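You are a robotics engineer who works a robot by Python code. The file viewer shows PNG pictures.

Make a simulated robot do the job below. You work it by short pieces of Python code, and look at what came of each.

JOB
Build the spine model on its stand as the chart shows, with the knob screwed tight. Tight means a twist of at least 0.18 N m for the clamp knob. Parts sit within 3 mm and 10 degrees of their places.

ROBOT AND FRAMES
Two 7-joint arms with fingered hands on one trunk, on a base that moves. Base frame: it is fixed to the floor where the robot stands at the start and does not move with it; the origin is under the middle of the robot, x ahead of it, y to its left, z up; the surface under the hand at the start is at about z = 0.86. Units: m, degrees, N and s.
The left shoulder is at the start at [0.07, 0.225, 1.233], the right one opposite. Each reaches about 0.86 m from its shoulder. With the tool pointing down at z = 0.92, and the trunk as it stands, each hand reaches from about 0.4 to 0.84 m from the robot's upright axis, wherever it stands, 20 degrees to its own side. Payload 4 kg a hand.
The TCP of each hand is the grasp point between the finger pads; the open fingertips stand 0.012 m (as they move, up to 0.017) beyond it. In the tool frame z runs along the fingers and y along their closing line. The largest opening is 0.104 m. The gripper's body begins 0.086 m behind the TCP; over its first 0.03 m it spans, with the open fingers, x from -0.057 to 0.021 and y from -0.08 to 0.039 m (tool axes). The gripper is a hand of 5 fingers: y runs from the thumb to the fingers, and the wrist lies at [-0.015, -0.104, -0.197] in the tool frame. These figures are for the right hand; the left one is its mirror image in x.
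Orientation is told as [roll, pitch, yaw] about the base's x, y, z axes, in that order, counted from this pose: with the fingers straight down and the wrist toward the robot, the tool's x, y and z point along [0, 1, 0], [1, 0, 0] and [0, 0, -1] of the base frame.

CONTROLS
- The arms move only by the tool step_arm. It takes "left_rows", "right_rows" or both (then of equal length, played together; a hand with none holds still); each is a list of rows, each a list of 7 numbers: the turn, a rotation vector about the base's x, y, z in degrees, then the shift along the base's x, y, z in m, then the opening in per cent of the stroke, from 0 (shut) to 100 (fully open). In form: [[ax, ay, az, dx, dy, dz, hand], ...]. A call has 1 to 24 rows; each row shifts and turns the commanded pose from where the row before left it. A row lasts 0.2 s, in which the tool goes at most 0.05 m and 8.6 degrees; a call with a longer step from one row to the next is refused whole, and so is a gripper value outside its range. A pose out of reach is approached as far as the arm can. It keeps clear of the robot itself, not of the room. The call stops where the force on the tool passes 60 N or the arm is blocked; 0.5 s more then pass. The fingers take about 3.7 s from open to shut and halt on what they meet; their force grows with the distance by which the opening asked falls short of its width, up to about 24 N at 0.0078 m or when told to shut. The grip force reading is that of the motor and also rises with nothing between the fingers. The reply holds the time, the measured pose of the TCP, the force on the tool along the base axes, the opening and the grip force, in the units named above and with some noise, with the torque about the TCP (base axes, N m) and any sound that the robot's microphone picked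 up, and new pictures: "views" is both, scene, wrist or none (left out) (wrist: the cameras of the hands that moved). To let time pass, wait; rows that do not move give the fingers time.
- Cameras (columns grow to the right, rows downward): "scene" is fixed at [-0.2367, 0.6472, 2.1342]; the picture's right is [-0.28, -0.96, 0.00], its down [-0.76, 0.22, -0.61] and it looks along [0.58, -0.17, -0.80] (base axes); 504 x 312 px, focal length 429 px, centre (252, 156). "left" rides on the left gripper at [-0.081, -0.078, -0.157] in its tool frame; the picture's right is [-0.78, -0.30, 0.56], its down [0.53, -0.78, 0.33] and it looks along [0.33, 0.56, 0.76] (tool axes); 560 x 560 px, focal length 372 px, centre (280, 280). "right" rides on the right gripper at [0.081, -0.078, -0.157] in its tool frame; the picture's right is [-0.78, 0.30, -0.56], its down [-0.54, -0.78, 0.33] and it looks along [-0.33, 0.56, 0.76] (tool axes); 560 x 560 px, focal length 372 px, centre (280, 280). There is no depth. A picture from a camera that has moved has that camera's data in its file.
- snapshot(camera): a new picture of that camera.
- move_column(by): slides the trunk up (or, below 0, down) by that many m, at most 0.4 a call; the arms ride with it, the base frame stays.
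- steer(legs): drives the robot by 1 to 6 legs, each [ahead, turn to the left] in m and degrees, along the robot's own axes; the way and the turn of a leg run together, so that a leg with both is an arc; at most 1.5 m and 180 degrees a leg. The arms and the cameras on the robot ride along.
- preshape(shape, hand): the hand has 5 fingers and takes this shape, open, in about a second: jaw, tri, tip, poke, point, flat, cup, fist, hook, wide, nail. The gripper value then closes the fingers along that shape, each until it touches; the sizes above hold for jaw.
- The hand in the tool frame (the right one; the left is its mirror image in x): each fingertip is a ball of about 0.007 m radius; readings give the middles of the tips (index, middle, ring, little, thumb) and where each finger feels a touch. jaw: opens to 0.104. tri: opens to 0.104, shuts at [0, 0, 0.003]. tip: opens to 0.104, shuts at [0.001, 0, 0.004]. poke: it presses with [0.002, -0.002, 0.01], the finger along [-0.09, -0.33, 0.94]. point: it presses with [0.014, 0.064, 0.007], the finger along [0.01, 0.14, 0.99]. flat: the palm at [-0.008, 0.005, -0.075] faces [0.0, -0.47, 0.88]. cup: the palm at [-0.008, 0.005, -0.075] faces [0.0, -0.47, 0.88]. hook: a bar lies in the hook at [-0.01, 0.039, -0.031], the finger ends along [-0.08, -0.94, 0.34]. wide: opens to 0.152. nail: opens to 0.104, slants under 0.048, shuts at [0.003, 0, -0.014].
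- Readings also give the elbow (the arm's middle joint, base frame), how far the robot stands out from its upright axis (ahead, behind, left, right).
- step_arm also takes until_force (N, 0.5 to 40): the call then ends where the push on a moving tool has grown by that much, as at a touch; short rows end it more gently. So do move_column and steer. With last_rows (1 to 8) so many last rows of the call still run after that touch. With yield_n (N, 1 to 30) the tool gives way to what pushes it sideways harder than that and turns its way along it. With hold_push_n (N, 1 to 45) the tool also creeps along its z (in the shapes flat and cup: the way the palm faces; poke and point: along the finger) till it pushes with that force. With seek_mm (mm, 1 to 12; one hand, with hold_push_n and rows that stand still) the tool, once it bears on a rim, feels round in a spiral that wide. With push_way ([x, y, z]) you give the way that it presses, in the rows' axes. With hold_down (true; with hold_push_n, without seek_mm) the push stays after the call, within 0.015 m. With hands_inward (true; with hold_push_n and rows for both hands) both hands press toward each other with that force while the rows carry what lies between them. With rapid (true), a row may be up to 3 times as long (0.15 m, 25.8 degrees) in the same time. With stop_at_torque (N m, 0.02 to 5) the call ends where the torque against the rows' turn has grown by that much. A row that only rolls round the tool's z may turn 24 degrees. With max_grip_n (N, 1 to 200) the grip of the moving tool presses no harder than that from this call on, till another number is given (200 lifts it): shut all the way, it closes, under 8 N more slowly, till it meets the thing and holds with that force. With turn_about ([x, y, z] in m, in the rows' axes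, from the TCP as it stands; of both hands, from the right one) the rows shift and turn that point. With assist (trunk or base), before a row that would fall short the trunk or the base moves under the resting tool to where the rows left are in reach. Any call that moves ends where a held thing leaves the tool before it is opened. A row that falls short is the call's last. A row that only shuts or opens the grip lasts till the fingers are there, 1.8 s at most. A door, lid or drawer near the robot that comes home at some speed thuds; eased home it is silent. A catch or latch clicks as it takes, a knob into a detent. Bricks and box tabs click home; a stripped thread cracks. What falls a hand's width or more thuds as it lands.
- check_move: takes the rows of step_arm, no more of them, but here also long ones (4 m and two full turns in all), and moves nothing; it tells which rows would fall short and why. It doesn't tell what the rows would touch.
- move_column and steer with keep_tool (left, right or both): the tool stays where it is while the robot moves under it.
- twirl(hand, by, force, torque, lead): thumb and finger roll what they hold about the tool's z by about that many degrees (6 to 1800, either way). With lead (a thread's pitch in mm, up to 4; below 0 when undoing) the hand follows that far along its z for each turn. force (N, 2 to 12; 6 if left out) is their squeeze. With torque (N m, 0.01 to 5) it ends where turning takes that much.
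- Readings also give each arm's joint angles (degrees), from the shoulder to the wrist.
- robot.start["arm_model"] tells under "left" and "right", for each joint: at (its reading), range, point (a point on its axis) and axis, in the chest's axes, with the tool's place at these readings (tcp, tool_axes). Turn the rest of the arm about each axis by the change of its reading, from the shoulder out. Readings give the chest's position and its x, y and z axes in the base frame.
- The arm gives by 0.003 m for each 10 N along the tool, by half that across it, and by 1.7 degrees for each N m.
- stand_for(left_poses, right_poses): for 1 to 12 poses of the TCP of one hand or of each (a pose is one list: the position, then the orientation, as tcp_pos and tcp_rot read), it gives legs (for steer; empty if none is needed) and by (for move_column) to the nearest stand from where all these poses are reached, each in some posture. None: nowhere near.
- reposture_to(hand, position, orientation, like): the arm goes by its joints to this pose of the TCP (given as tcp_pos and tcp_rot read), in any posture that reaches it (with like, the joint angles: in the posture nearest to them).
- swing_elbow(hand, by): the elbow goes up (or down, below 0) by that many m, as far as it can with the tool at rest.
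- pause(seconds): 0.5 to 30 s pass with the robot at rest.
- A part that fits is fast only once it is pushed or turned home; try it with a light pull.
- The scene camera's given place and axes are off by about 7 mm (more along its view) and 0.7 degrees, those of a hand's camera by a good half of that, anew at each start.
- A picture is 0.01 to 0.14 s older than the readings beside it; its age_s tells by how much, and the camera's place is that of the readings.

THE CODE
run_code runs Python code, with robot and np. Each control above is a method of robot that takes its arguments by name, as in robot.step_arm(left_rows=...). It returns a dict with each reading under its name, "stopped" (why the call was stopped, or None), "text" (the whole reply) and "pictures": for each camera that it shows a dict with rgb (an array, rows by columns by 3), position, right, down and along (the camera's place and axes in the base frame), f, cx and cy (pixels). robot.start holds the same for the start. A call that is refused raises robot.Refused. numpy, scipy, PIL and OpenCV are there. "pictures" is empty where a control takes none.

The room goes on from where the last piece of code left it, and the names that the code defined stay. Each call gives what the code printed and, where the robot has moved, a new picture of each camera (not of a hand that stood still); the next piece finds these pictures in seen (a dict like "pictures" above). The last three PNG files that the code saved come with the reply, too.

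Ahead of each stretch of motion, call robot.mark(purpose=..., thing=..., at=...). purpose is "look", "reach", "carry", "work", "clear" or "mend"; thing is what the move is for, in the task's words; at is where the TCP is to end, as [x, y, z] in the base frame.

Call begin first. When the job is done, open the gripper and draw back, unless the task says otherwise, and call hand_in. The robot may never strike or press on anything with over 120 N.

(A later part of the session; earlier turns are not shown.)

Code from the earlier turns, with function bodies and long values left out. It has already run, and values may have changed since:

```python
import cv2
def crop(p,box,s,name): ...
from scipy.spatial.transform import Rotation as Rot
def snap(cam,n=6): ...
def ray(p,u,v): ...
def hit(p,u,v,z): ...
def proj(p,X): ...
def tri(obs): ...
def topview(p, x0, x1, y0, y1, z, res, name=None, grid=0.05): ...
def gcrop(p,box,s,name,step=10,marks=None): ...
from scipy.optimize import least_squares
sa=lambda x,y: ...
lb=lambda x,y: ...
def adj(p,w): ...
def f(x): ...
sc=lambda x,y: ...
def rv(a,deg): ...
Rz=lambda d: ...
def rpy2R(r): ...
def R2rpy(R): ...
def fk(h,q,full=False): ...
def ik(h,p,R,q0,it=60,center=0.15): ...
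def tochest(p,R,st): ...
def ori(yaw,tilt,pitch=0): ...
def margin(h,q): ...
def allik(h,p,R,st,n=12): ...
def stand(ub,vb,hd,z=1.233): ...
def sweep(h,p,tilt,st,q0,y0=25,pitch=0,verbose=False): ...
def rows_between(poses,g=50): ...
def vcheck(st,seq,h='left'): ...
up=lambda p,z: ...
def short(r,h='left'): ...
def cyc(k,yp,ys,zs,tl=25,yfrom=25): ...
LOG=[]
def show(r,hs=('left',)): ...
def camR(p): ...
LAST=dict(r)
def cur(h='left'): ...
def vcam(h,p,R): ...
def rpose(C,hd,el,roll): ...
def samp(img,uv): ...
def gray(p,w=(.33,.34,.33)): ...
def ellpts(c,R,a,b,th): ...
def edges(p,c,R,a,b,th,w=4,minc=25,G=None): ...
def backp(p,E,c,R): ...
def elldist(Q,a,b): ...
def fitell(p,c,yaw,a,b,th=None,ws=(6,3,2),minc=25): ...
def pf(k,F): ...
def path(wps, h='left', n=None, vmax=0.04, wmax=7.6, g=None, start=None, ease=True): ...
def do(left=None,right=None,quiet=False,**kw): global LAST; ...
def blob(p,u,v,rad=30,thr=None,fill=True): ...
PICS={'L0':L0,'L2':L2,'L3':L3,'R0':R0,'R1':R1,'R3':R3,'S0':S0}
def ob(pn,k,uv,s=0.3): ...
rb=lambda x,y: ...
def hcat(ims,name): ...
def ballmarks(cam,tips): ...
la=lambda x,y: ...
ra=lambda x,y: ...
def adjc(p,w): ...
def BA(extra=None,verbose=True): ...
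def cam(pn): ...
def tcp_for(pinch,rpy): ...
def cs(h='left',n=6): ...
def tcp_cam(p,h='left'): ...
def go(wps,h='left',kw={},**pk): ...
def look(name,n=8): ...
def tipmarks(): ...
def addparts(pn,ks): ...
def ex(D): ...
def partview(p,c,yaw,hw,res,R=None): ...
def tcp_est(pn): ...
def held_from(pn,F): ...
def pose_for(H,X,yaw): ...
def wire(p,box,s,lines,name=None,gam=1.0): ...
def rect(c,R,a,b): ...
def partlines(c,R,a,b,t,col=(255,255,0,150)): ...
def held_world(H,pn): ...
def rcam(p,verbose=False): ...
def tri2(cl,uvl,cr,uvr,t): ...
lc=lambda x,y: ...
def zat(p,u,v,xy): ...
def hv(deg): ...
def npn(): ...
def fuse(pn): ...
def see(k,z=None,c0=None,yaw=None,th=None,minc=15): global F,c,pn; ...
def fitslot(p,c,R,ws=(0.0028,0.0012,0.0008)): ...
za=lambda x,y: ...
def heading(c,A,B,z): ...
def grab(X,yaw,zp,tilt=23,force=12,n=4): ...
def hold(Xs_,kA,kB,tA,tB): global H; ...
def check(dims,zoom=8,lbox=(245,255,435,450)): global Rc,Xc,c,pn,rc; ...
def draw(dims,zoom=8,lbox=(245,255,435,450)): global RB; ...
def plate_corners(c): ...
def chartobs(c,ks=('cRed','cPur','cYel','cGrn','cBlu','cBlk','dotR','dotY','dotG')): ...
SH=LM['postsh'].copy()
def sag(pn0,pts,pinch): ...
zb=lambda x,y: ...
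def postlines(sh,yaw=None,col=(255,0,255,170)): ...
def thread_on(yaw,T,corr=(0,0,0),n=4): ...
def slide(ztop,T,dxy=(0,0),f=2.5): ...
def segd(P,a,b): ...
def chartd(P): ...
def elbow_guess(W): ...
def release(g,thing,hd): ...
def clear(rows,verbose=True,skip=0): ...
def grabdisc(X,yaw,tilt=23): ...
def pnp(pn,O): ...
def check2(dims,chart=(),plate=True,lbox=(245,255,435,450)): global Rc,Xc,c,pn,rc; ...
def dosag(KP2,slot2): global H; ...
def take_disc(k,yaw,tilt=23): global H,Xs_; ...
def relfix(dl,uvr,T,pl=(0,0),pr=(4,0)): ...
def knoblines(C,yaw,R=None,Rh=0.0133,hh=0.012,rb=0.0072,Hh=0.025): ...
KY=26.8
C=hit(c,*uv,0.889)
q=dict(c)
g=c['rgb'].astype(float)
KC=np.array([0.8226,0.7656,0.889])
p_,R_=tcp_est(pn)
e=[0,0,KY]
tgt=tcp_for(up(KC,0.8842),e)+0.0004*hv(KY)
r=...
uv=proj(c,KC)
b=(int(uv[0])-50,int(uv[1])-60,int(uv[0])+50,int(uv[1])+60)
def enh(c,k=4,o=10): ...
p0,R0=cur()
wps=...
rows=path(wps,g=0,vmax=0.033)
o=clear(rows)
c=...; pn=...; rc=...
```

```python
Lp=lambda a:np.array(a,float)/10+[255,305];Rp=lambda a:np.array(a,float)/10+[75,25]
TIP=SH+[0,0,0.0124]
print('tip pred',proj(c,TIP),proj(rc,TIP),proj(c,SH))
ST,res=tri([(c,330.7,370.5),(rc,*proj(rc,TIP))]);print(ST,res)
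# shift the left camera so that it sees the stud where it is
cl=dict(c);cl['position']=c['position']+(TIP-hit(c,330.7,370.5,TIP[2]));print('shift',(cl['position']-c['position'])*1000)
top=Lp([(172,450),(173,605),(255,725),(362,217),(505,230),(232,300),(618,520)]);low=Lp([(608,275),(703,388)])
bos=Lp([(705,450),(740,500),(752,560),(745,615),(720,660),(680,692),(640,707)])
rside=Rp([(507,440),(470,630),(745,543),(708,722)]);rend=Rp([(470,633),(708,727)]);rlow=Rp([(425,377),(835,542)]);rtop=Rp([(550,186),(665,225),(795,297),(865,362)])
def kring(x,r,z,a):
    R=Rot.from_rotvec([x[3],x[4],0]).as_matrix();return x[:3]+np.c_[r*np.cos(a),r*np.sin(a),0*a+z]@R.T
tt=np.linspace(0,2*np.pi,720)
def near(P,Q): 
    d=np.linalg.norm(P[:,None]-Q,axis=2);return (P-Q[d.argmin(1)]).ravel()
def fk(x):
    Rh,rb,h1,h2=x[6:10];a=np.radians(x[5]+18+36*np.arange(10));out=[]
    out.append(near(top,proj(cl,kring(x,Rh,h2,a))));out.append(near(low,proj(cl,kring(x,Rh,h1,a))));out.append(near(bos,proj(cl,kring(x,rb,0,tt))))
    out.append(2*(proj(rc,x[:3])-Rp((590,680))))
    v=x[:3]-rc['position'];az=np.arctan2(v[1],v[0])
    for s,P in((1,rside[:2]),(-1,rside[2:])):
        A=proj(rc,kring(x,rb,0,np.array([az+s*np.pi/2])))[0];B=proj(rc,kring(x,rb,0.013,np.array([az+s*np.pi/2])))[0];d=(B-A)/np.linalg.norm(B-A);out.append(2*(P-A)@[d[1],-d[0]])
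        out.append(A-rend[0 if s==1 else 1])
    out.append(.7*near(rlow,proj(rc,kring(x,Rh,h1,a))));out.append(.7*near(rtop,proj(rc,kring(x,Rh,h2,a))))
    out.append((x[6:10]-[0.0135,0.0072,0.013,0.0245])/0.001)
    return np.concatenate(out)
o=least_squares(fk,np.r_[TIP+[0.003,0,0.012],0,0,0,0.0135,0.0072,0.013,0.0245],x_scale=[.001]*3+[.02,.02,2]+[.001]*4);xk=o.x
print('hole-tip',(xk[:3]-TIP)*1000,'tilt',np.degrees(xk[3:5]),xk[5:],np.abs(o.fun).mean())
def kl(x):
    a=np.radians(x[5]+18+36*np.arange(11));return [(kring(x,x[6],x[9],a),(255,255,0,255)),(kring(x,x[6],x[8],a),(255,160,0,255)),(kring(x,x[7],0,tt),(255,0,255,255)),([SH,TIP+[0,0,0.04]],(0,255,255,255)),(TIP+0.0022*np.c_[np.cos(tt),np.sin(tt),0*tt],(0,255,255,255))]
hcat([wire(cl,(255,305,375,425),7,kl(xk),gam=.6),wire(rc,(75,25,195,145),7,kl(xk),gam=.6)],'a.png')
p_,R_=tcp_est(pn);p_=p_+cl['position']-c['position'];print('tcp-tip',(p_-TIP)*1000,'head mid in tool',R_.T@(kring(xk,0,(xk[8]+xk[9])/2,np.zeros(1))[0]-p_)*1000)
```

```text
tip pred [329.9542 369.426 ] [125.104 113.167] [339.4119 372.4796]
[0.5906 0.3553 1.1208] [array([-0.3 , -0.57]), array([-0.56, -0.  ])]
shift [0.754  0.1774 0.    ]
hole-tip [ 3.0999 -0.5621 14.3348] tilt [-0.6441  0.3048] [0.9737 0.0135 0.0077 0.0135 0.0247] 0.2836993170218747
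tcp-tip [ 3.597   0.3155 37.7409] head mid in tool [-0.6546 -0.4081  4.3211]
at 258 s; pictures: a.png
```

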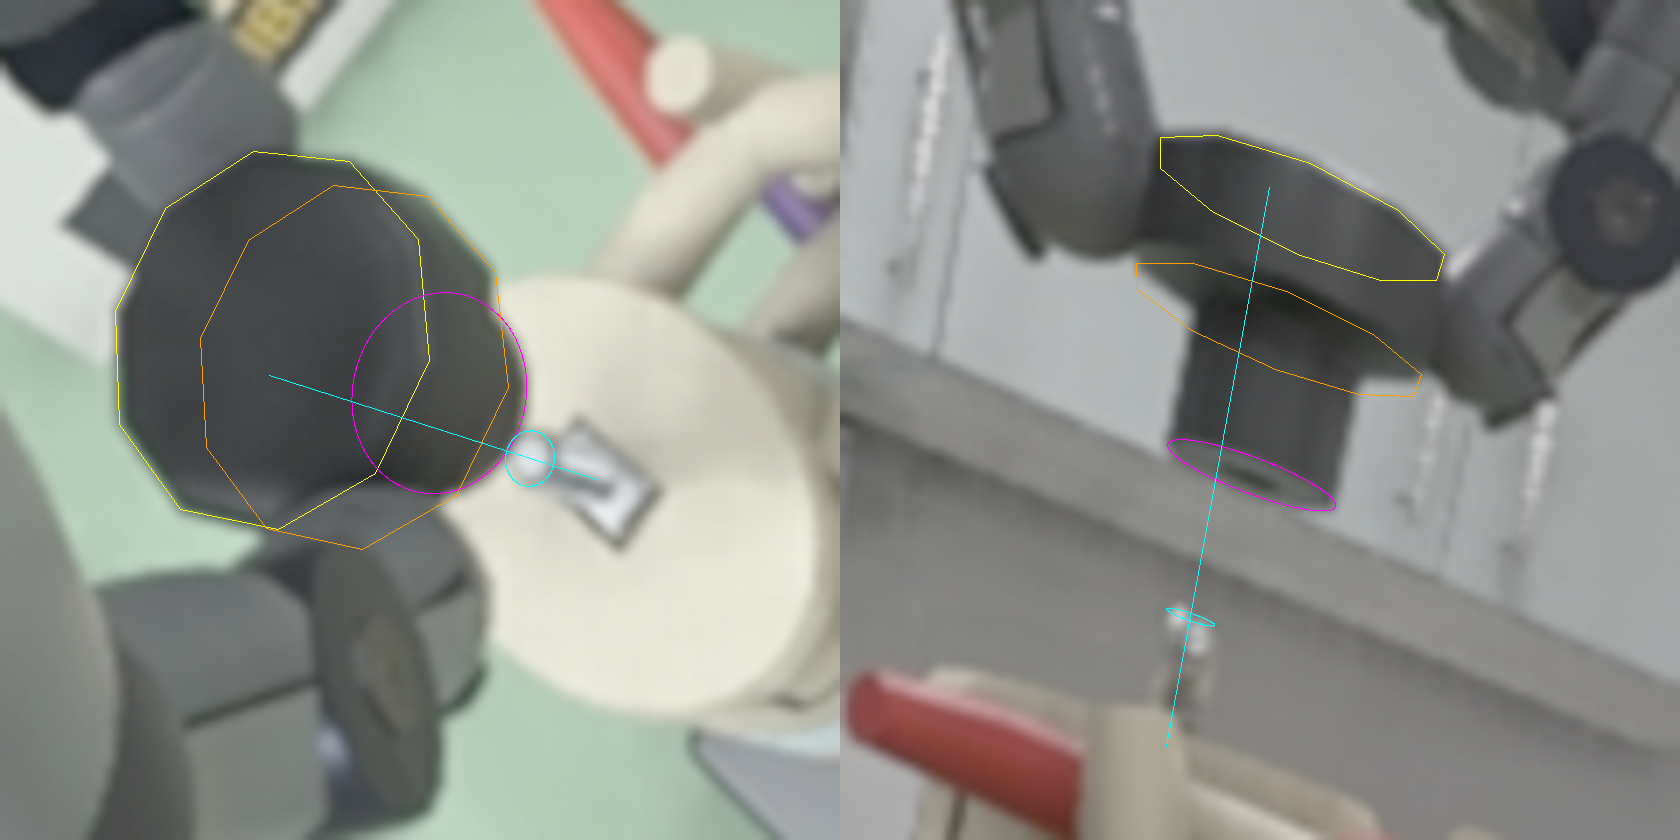

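```python
d=-(xk[:3]-TIP);d[2]+=0.0025
HK=dict(c=R_.T@(xk[:3]-p_));KINCAM=camR(cl).T@(xk[:3]-cl['position']);CL71=cl;PN71=pn
do([[0.15,-0.08,0,d[0]*.5,d[1]*.5,d[2]*.3,0],[0.15,-0.08,0,d[0]*.5,d[1]*.5,d[2]*.4,0],[0,0,0,0,0,d[2]*.3,0]])
def kshow(x=None):
    global pn,c,rc
    pn=npn();look(pn);c=fuse(pn);PICS['R'+pn]=snap('right',8);rc=rcam(PICS['R'+pn],True)
    if x is None:
        x=xk.copy();x[:3]=c['position']+camR(c)@KINCAM;print('hole-tip by pose',(x[:3]-TIP)*1000)
    hcat([wire(c,(255,305,375,425),7,kl(x),gam=.6),wire(rc,(70,40,190,160),7,kl(x),gam=.6)],'a.png')
    hcat([gcrop(np.clip((c['rgb']/255.)**0.6*255,0,255),(255,305,375,425),7,None,10),gcrop(np.clip((rc['rgb']/255.)**0.6*255,0,255),(70,40,190,160),7,None,10)],'b.png')
kshow()
# L1's red tip etc. tracked between the two wrist pictures
g0=cv2.cvtColor(CL71['rgb'],cv2.COLOR_RGB2GRAY);g1=cv2.cvtColor(c['rgb'],cv2.COLOR_RGB2GRAY)
pts=np.array([[352,315.5],[368,398],[371,383],[350,406]],np.float32)
X=np.array([hit(CL71,*q,1.108) for q in pts]);pr=proj(c,X).astype(np.float32)
f2,s,_=cv2.calcOpticalFlowPyrLK(g0,g1,(pts-.5)[:,None],(pr-.5)[:,None].copy(),winSize=(17,17),maxLevel=0,flags=cv2.OPTFLOW_USE_INITIAL_FLOW)
for x_,q in zip(X,f2[:,0]+.5):print((x_-hit(c,*q,1.108))*1000)
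```

```text
t=259.4 stopped=None
 left p=[0.591, 0.3538, 1.1462] r=[0.5, -0.3, 0.2] F=[0.6, 1.0, -0.1] T=[0.02, -0.02, 0.0] w=0.0222 gf=6.5 q=[124.9, 30.6, -106.8, 118.0, 79.5, -76.0, 89.5] {'left_touch': [[-0.0012, 0.0131, 0.0031], None, None, None, [-0.0016, -0.0135, 0.0028]], "left joints allow a turn about the tool's z of": [220.0, -130.0]}
L72 camTCP [0.5906 0.3547 1.1464] [ 0.28 -0.21  0.21] d [-0.4  0.9  0.2]
rcam [-0.51  0.46 -0.64] 0.11
hole-tip by pose [-0.8901 -1.4956  2.3387]
[1.4071 0.8946 0.    ]
[1.4868 0.7575 0.    ]
[1.8455 0.0491 0.    ]
[3.037  4.5239 0.    ]
at 259 s; pictures: scene, left, a.png, b.png
```

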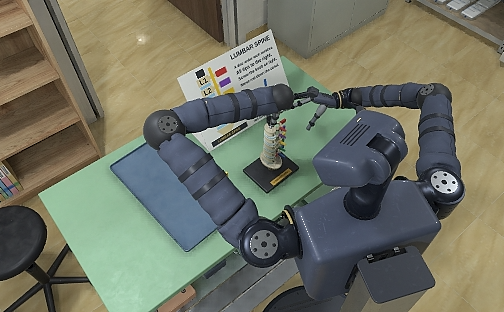

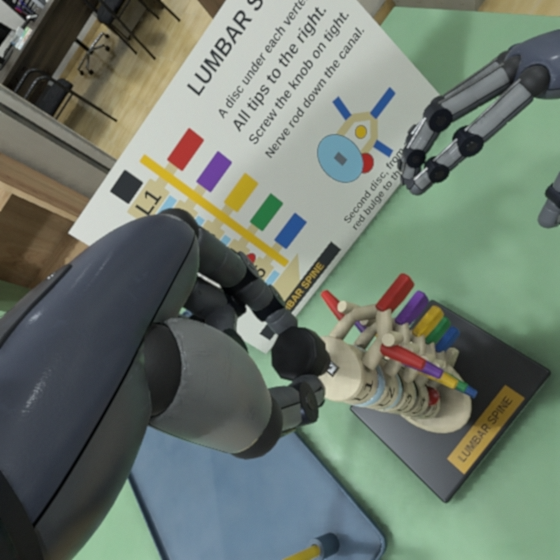

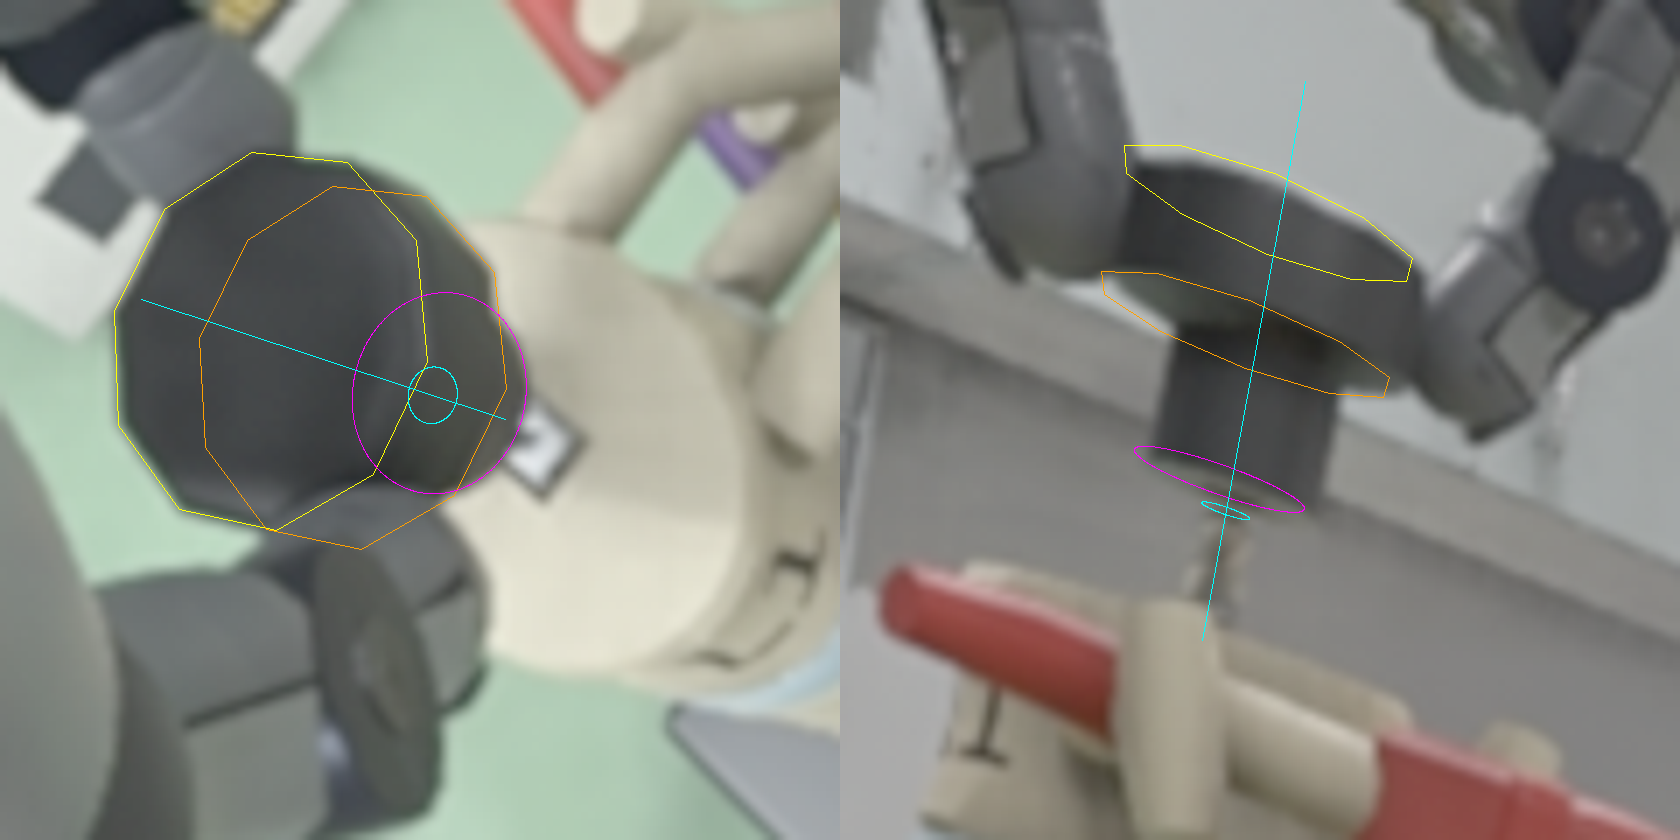

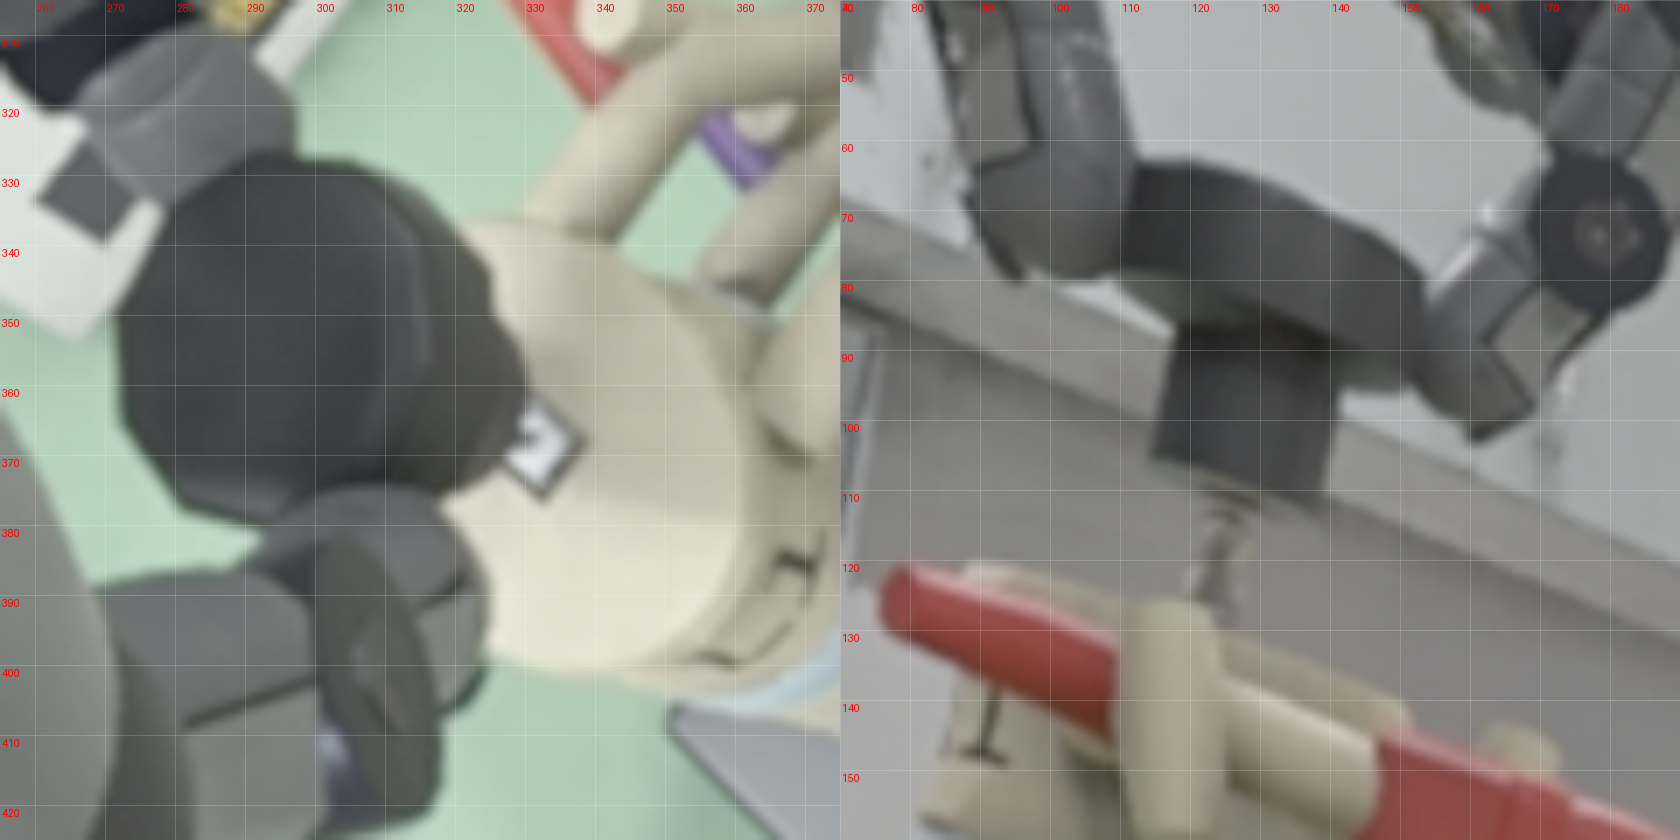

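```python
for a,b_ in(((349.7,375.3),(339,367.9)),((343.7,384),(332.7,376.9))):print((hit(CL71,*a,1.108)-hit(c,*b_,1.108))*1000)
r=do([[0,0,0,-0.0006,0.0004,-0.0005,0]]+[[0,0,0,0,0,-0.001,0]]*15,until_force=2);print(r['text'][:600])
kshow()
```

```text
[1.2076 0.8692 0.    ]
[1.1685 0.8144 0.    ]
t=261.0 stopped=stopped in row 5 (left hand): the force on the tool changed by as much as was asked; the commanded pose now lies on the row's line, as far along as the tool got
 left p=[0.5908, 0.3554, 1.1434] r=[0.4, -0.2, 0.2] F=[0.1, -1.1, -0.1] T=[-0.03, -0.01, 0.0] w=0.0222 gf=7.5 q=[124.7, 30.7, -106.8, 118.4, 79.2, -76.0, 89.9] {'left_touch': [[-0.0009, 0.0132, 0.0033], None, None, None, [0.0002, -0.0133, 0.0029]], "left joints allow a turn about the tool's z of": [230.0, -130.0], 'stopped in row 5 (left hand)': "the force on the tool changed by as much as was asked; the commanded pose now lies on the row's line, as far along as the tool got"}
time_s: 261.0
left_tcp_pos: [0.5908, 0.3554, 1.1434]
left_tcp_rot: [0.4, -0.2, 0.2]
left_force: [0.1, -1.1, -0.1]
left_torque: [-0.03, -0.01, 0.0]
left_grip_width: 0.0222
left_gripper_force: 7.5
left_shape: tip
left_fingertips: [[0.0007, 0.0167, 0.004], [0.0078, -0.0022, -0.0595], [0.025, -0.0038, -0.066], [0.0365, -0.0061, -0.0711], [0.0008, -0.0206, 0.003]]
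left_touch: [[-0.0009, 0.0132, 0.0033], -, -, -, [0.0002, -0.0133, 0.0029]]
left_joint angles: [124.7, 30.7, -106.8, 118.4, 79.2, -76.0, 89.9]
left_elbow: [0.4191, 0.6671, 1.3927]
right_tcp_pos: [0.6816, 0.2197, 1.0144]
right_tcp_rot: [32
L73 camTCP [0.5918 0.3566 1.1452] [ 0.36 -0.3   0.12] d [1.  1.2 1.8]
rcam [-0.46  0.52 -0.38] 0.13
hole-tip by pose [-0.3921  0.2779  0.2786]
at 261 s; pictures: scene, a.png, b.png
```

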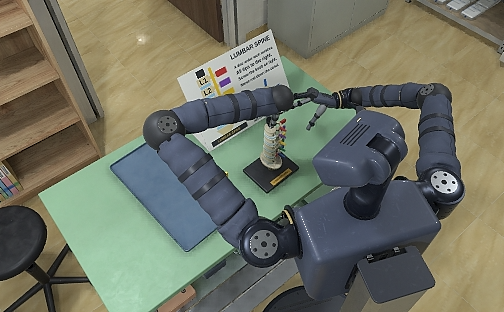

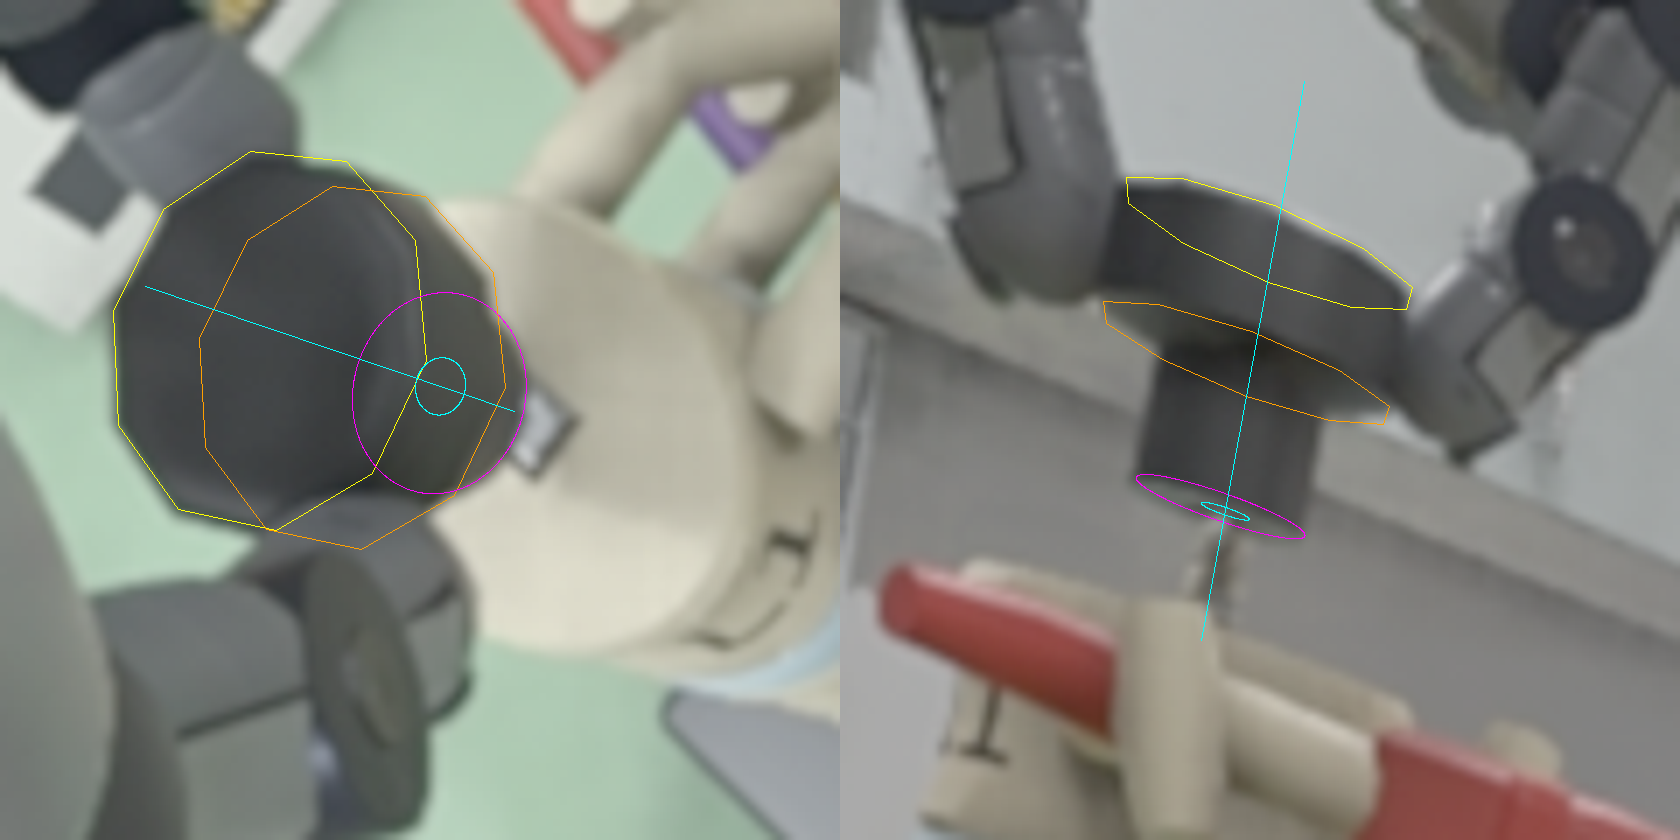

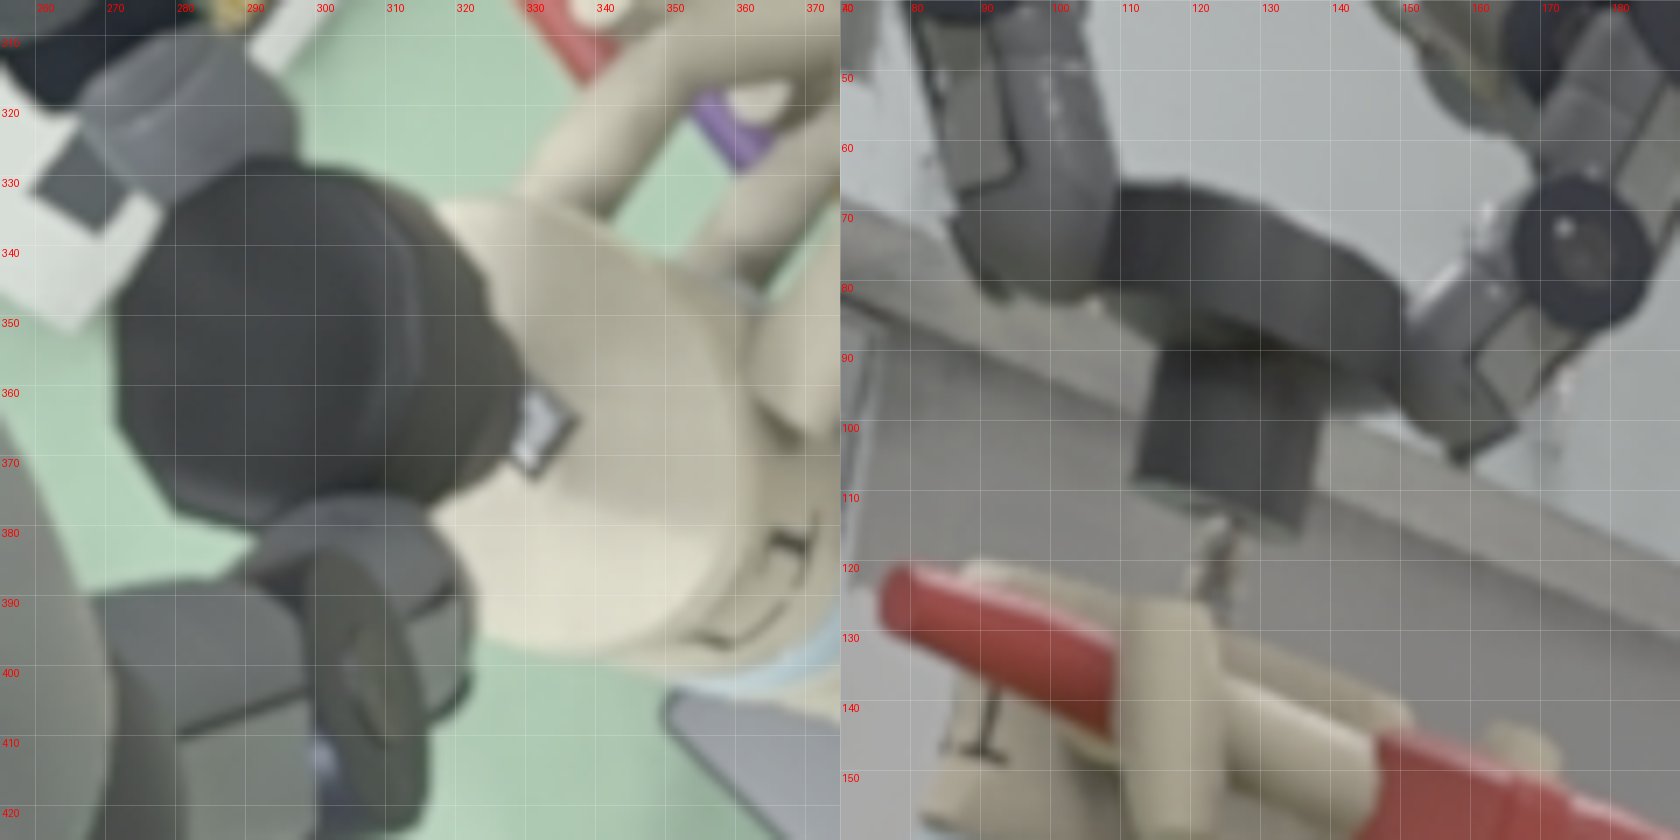

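```python
G=lambda p,g=0.6:np.clip((p['rgb']/255.)**g*255,0,255)
def stretch(p,lo,hi):return np.clip((p['rgb'].astype(float)-lo)/(hi-lo)*255,0,255)
bx=(105,90,145,130)
hcat([gcrop(stretch(PICS[k],10,140),bx,15,None,5) for k in('RL66','RL72','RL73')],'a.png')
for k in('RL66','RL72','RL73'):print(proj(rcam(PICS[k]),TIP))
bx=(315,350,355,390)
hcat([gcrop(G(PICS[k]),bx,15,None,5) for k in('L71','L72','L73')],'b.png')
```

```text
[125.032  113.0507]
[125.1244 112.9795]
[125.0603 113.0401]
at 261 s; pictures: a.png, b.png
```

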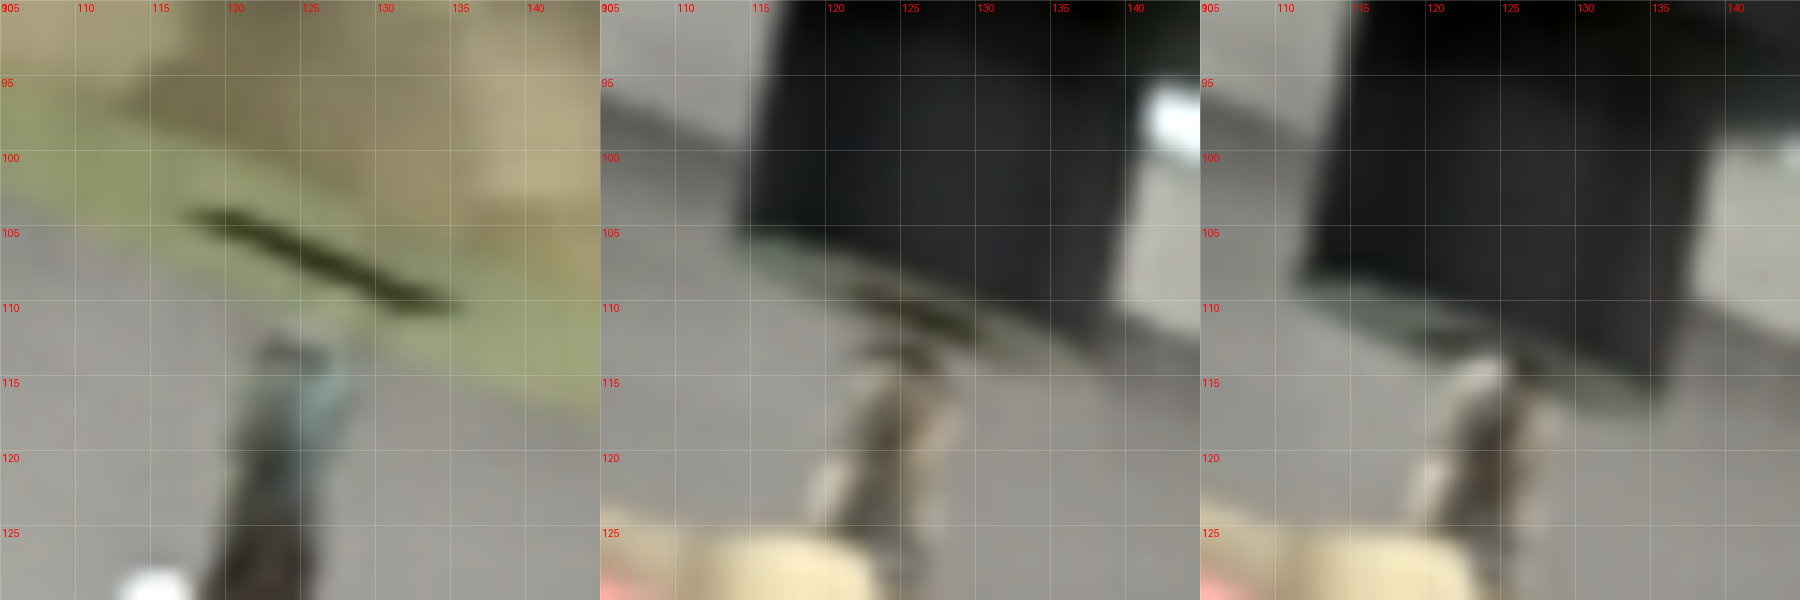

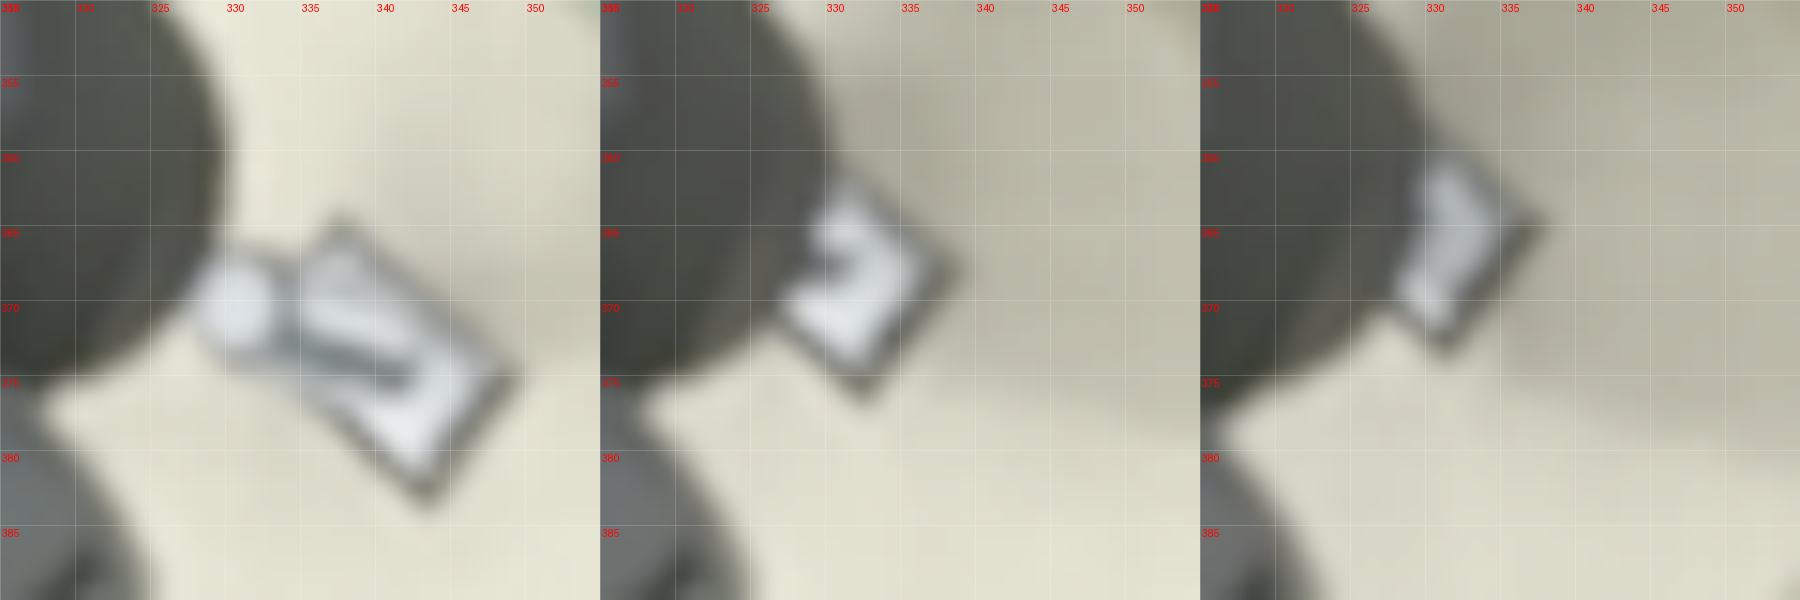

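```python
SC=[hit(CL71,349.7,375.3,1.108),hit(CL71,343.6,384,1.108)]
hole_uv=proj(CL71,xk[:3]);print(hole_uv)
def rel(c,rc,corners,huv,ruv):
    # hole position from both cameras, the left one tied to the slot corners
    q=dict(c);q['position']=c['position']+np.mean([X-hit(c,*u,1.108) for X,u in zip(SC,corners)],0)
    X,res=tri([(q,*huv),(rc,*ruv)]);print('hole-tip',(X-TIP)*1000,res,'cam shift',(q['position']-c['position'])*1000);return X,q
rel(cam('L72'),rcam(PICS['RL72']),[(339.2,368),(332.7,377)],hole_uv,(126.1,110.6))
X,q=rel(c,rc,[(338.2,365.1),(331.5,374)],hole_uv+[0,0.6],(123.55,113.0))
print('tcp-tip',(tcp_est(pn)[0]+q['position']-c['position']-TIP)*1000)
```

```text
[317.5033 360.9887]
hole-tip [ 0.4785 -0.3373  1.6972] [array([0.13, 0.26]), array([ 0.24, -0.01])] cam shift [1.2791 0.9033 0.    ]
hole-tip [-0.8801  0.5548 -0.1794] [array([0.05, 0.1 ]), array([ 0.09, -0.  ])] cam shift [-0.3088 -0.0393  0.    ]
tcp-tip [-0.2654  0.9256 23.6923]
at 261 s; pictures: none, as the robot has not moved
```

```python
r=do([[0,0,0,0.0007,-0.00045,0.0002,0],[0,0,0,0,0,-0.0004,0]]+[[0,0,0,0,0,-0.0007,0]]*16,until_force=2.5)
def kz():
    global pn,c,rc
    pn=npn();look(pn);c=fuse(pn);PICS['R'+pn]=snap('right',8);rc=rcam(PICS['R'+pn],True)
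    hcat([gcrop(G(c),(255,305,375,425),7,None,10),gcrop(G(rc),(70,40,190,160),7,None,10)],'a.png')
    hcat([gcrop(G(c),(305,345,345,385),15,None,5),gcrop(stretch(rc,10,140),(105,95,145,135),15,None,5)],'b.png')
kz()
```

```text
t=265.4 stopped=stopped in row 18 (left hand): the force on the tool changed by as much as was asked; the commanded pose now lies on the row's line, as far along as the tool got
 left p=[0.5907, 0.3557, 1.1344] r=[0.4, -0.3, 0.2] F=[2.0, 0.4, 0.7] T=[-0.05, -0.05, 0.02] w=0.0234 gf=8.1 q=[123.7, 30.7, -107.3, 118.9, 77.7, -75.7, 90.9] {'left_touch': [[-0.002, 0.0127, 0.0043], None, None, None, [-0.0009, -0.0141, 0.0022]], "left joints allow a turn about the tool's z of": [230.0, -130.0], 'stopped in row 18 (left hand)': "the force on the tool changed by as much as was asked; the commanded pose now lies on the row's line, as far along as the tool got"}
L74 camTCP [0.5916 0.3558 1.1347] [ 0.37 -0.31  0.26] d [0.9 0.1 0.3]
rcam [-0.99  0.93 -0.28] 0.15
at 265 s; pictures: scene, left, a.png, b.png
```

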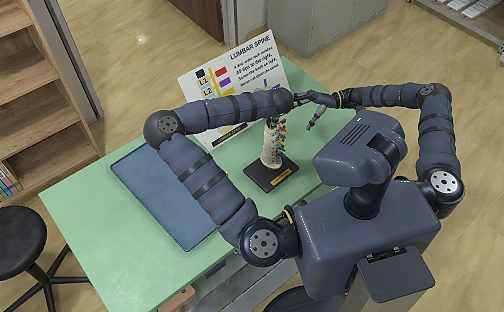

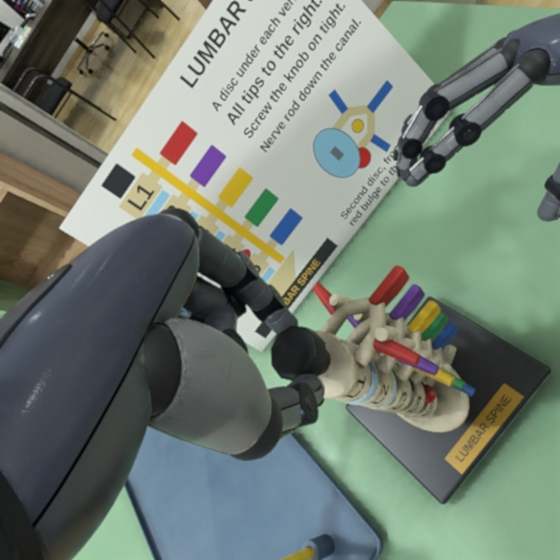

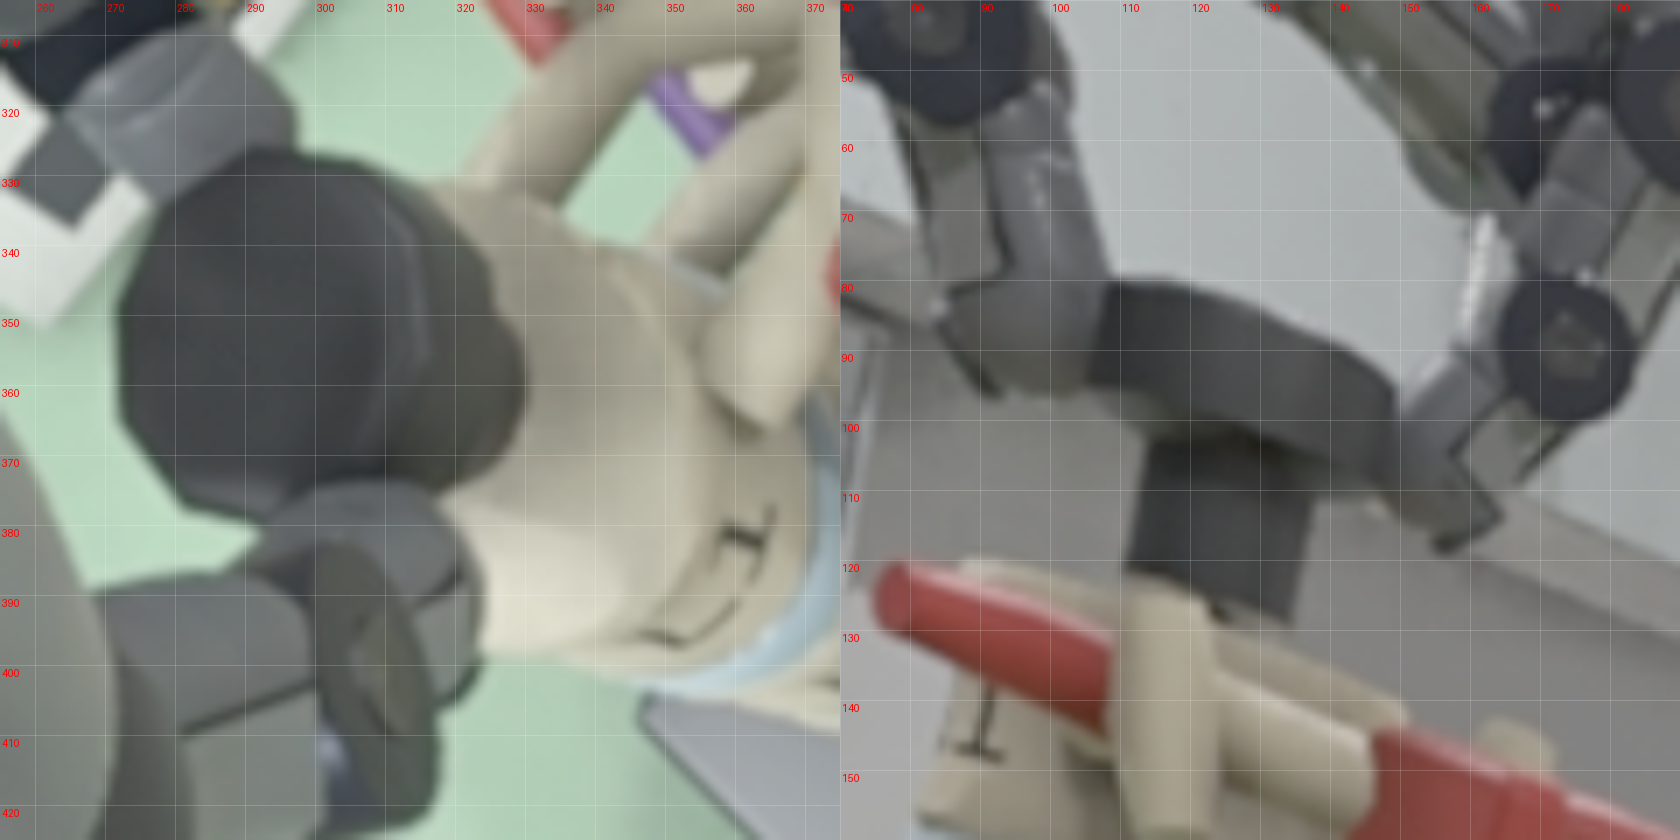

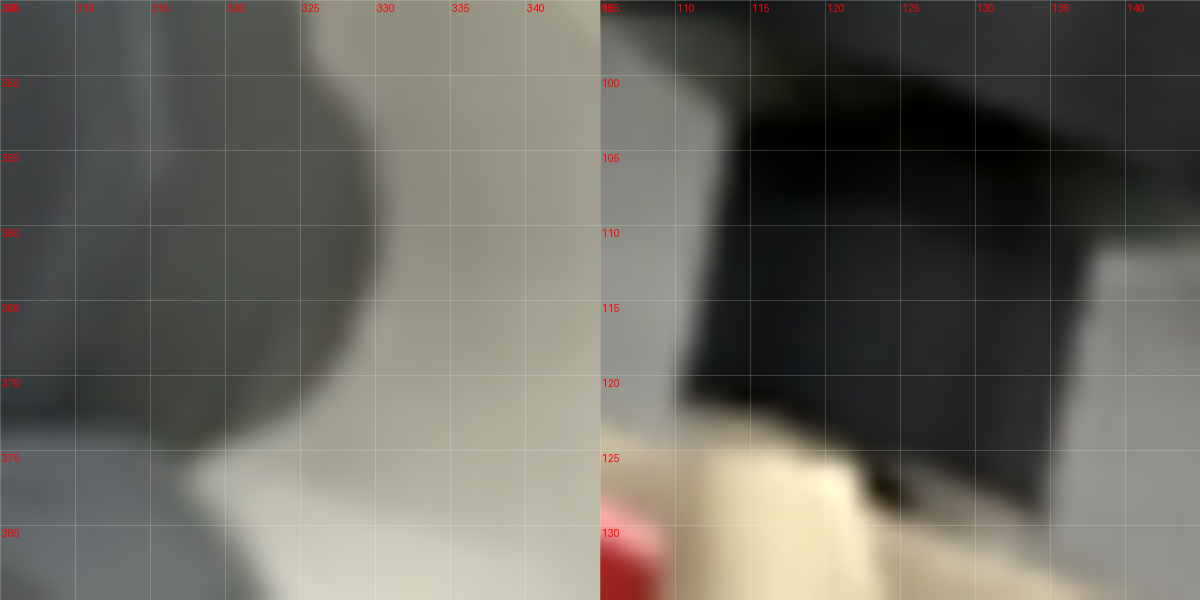

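```python
robot.mark(purpose='work',thing='clamp knob',at=[0.591,0.3553,1.131])
r=robot.twirl(hand='left',by=360,force=6,torque=0.08,lead=1.0);LOG.append(r);LAST.update(r);print(r['text'])
kz()
```

```text
time_s: 287.9
left_tcp_pos: [0.5898, 0.3561, 1.1332]
left_tcp_rot: [0.4, -0.2, 0.2]
left_force: [0.0, 0.7, 0.1]
left_torque: [0.0, 0.02, -0.03]
left_grip_width: 0.0312
left_gripper_force: 0.0
left_shape: tip
left_fingertips: [[-0.0013, 0.0215, 0.0035], [0.0079, -0.0033, -0.0516], [0.0252, -0.0051, -0.0596], [0.0371, -0.0068, -0.0662], [0.0014, -0.0245, 0.0029]]
left_joint angles: [123.6, 30.6, -107.4, 118.9, 77.7, -75.6, 90.9]
left_elbow: [0.424, 0.6665, 1.3851]
right_tcp_pos: [0.6821, 0.2199, 1.0139]
right_tcp_rot: [32.6, -47.4, 58.4]
right_force: [-0.7, -0.1, -0.4]
right_torque: [0.02, 0.0, 0.0]
right_grip_width: 0.1038
right_gripper_force: 0.0
right_shape: jaw
right_fingertips: [[0.0067, 0.0585, 0.003], [-0.0115, 0.0595, 0.0041], [-0.0283, 0.0588, 0.0003], [-0.0437, 0.0568, -0.0195], [0.0007, -0.0592, 0.0015]]
right_joint angles: [92.2, 32.1, -133.8, 67.6, -137.6, -64.3, -111.1]
right_elbow: [0.4555, -0.0996, 1.2266]
trunk travel left (down, up): [-0.726, 0.214]
robot x, y, heading: [0.1009, 0.2956, -0.6]
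stands out: [0.66, 0.27, 0.447, 0.467]
chest position: [0.1004, 0.295, 1.2307]
chest axes: [[0.9999, -0.012, -0.0002], [0.012, 0.9999, 0.0], [0.0002, 0.0, 1.0]]
fingers rolled: 358.0
strokes: 11
L75 camTCP [0.5913 0.3556 1.1354] [ 0.32 -0.34  0.15] d [ 1.5 -0.5  2.2]
rcam [-0.13  0.45 -0.34] 0.13
at 288 s; pictures: scene, left, a.png, b.png
```

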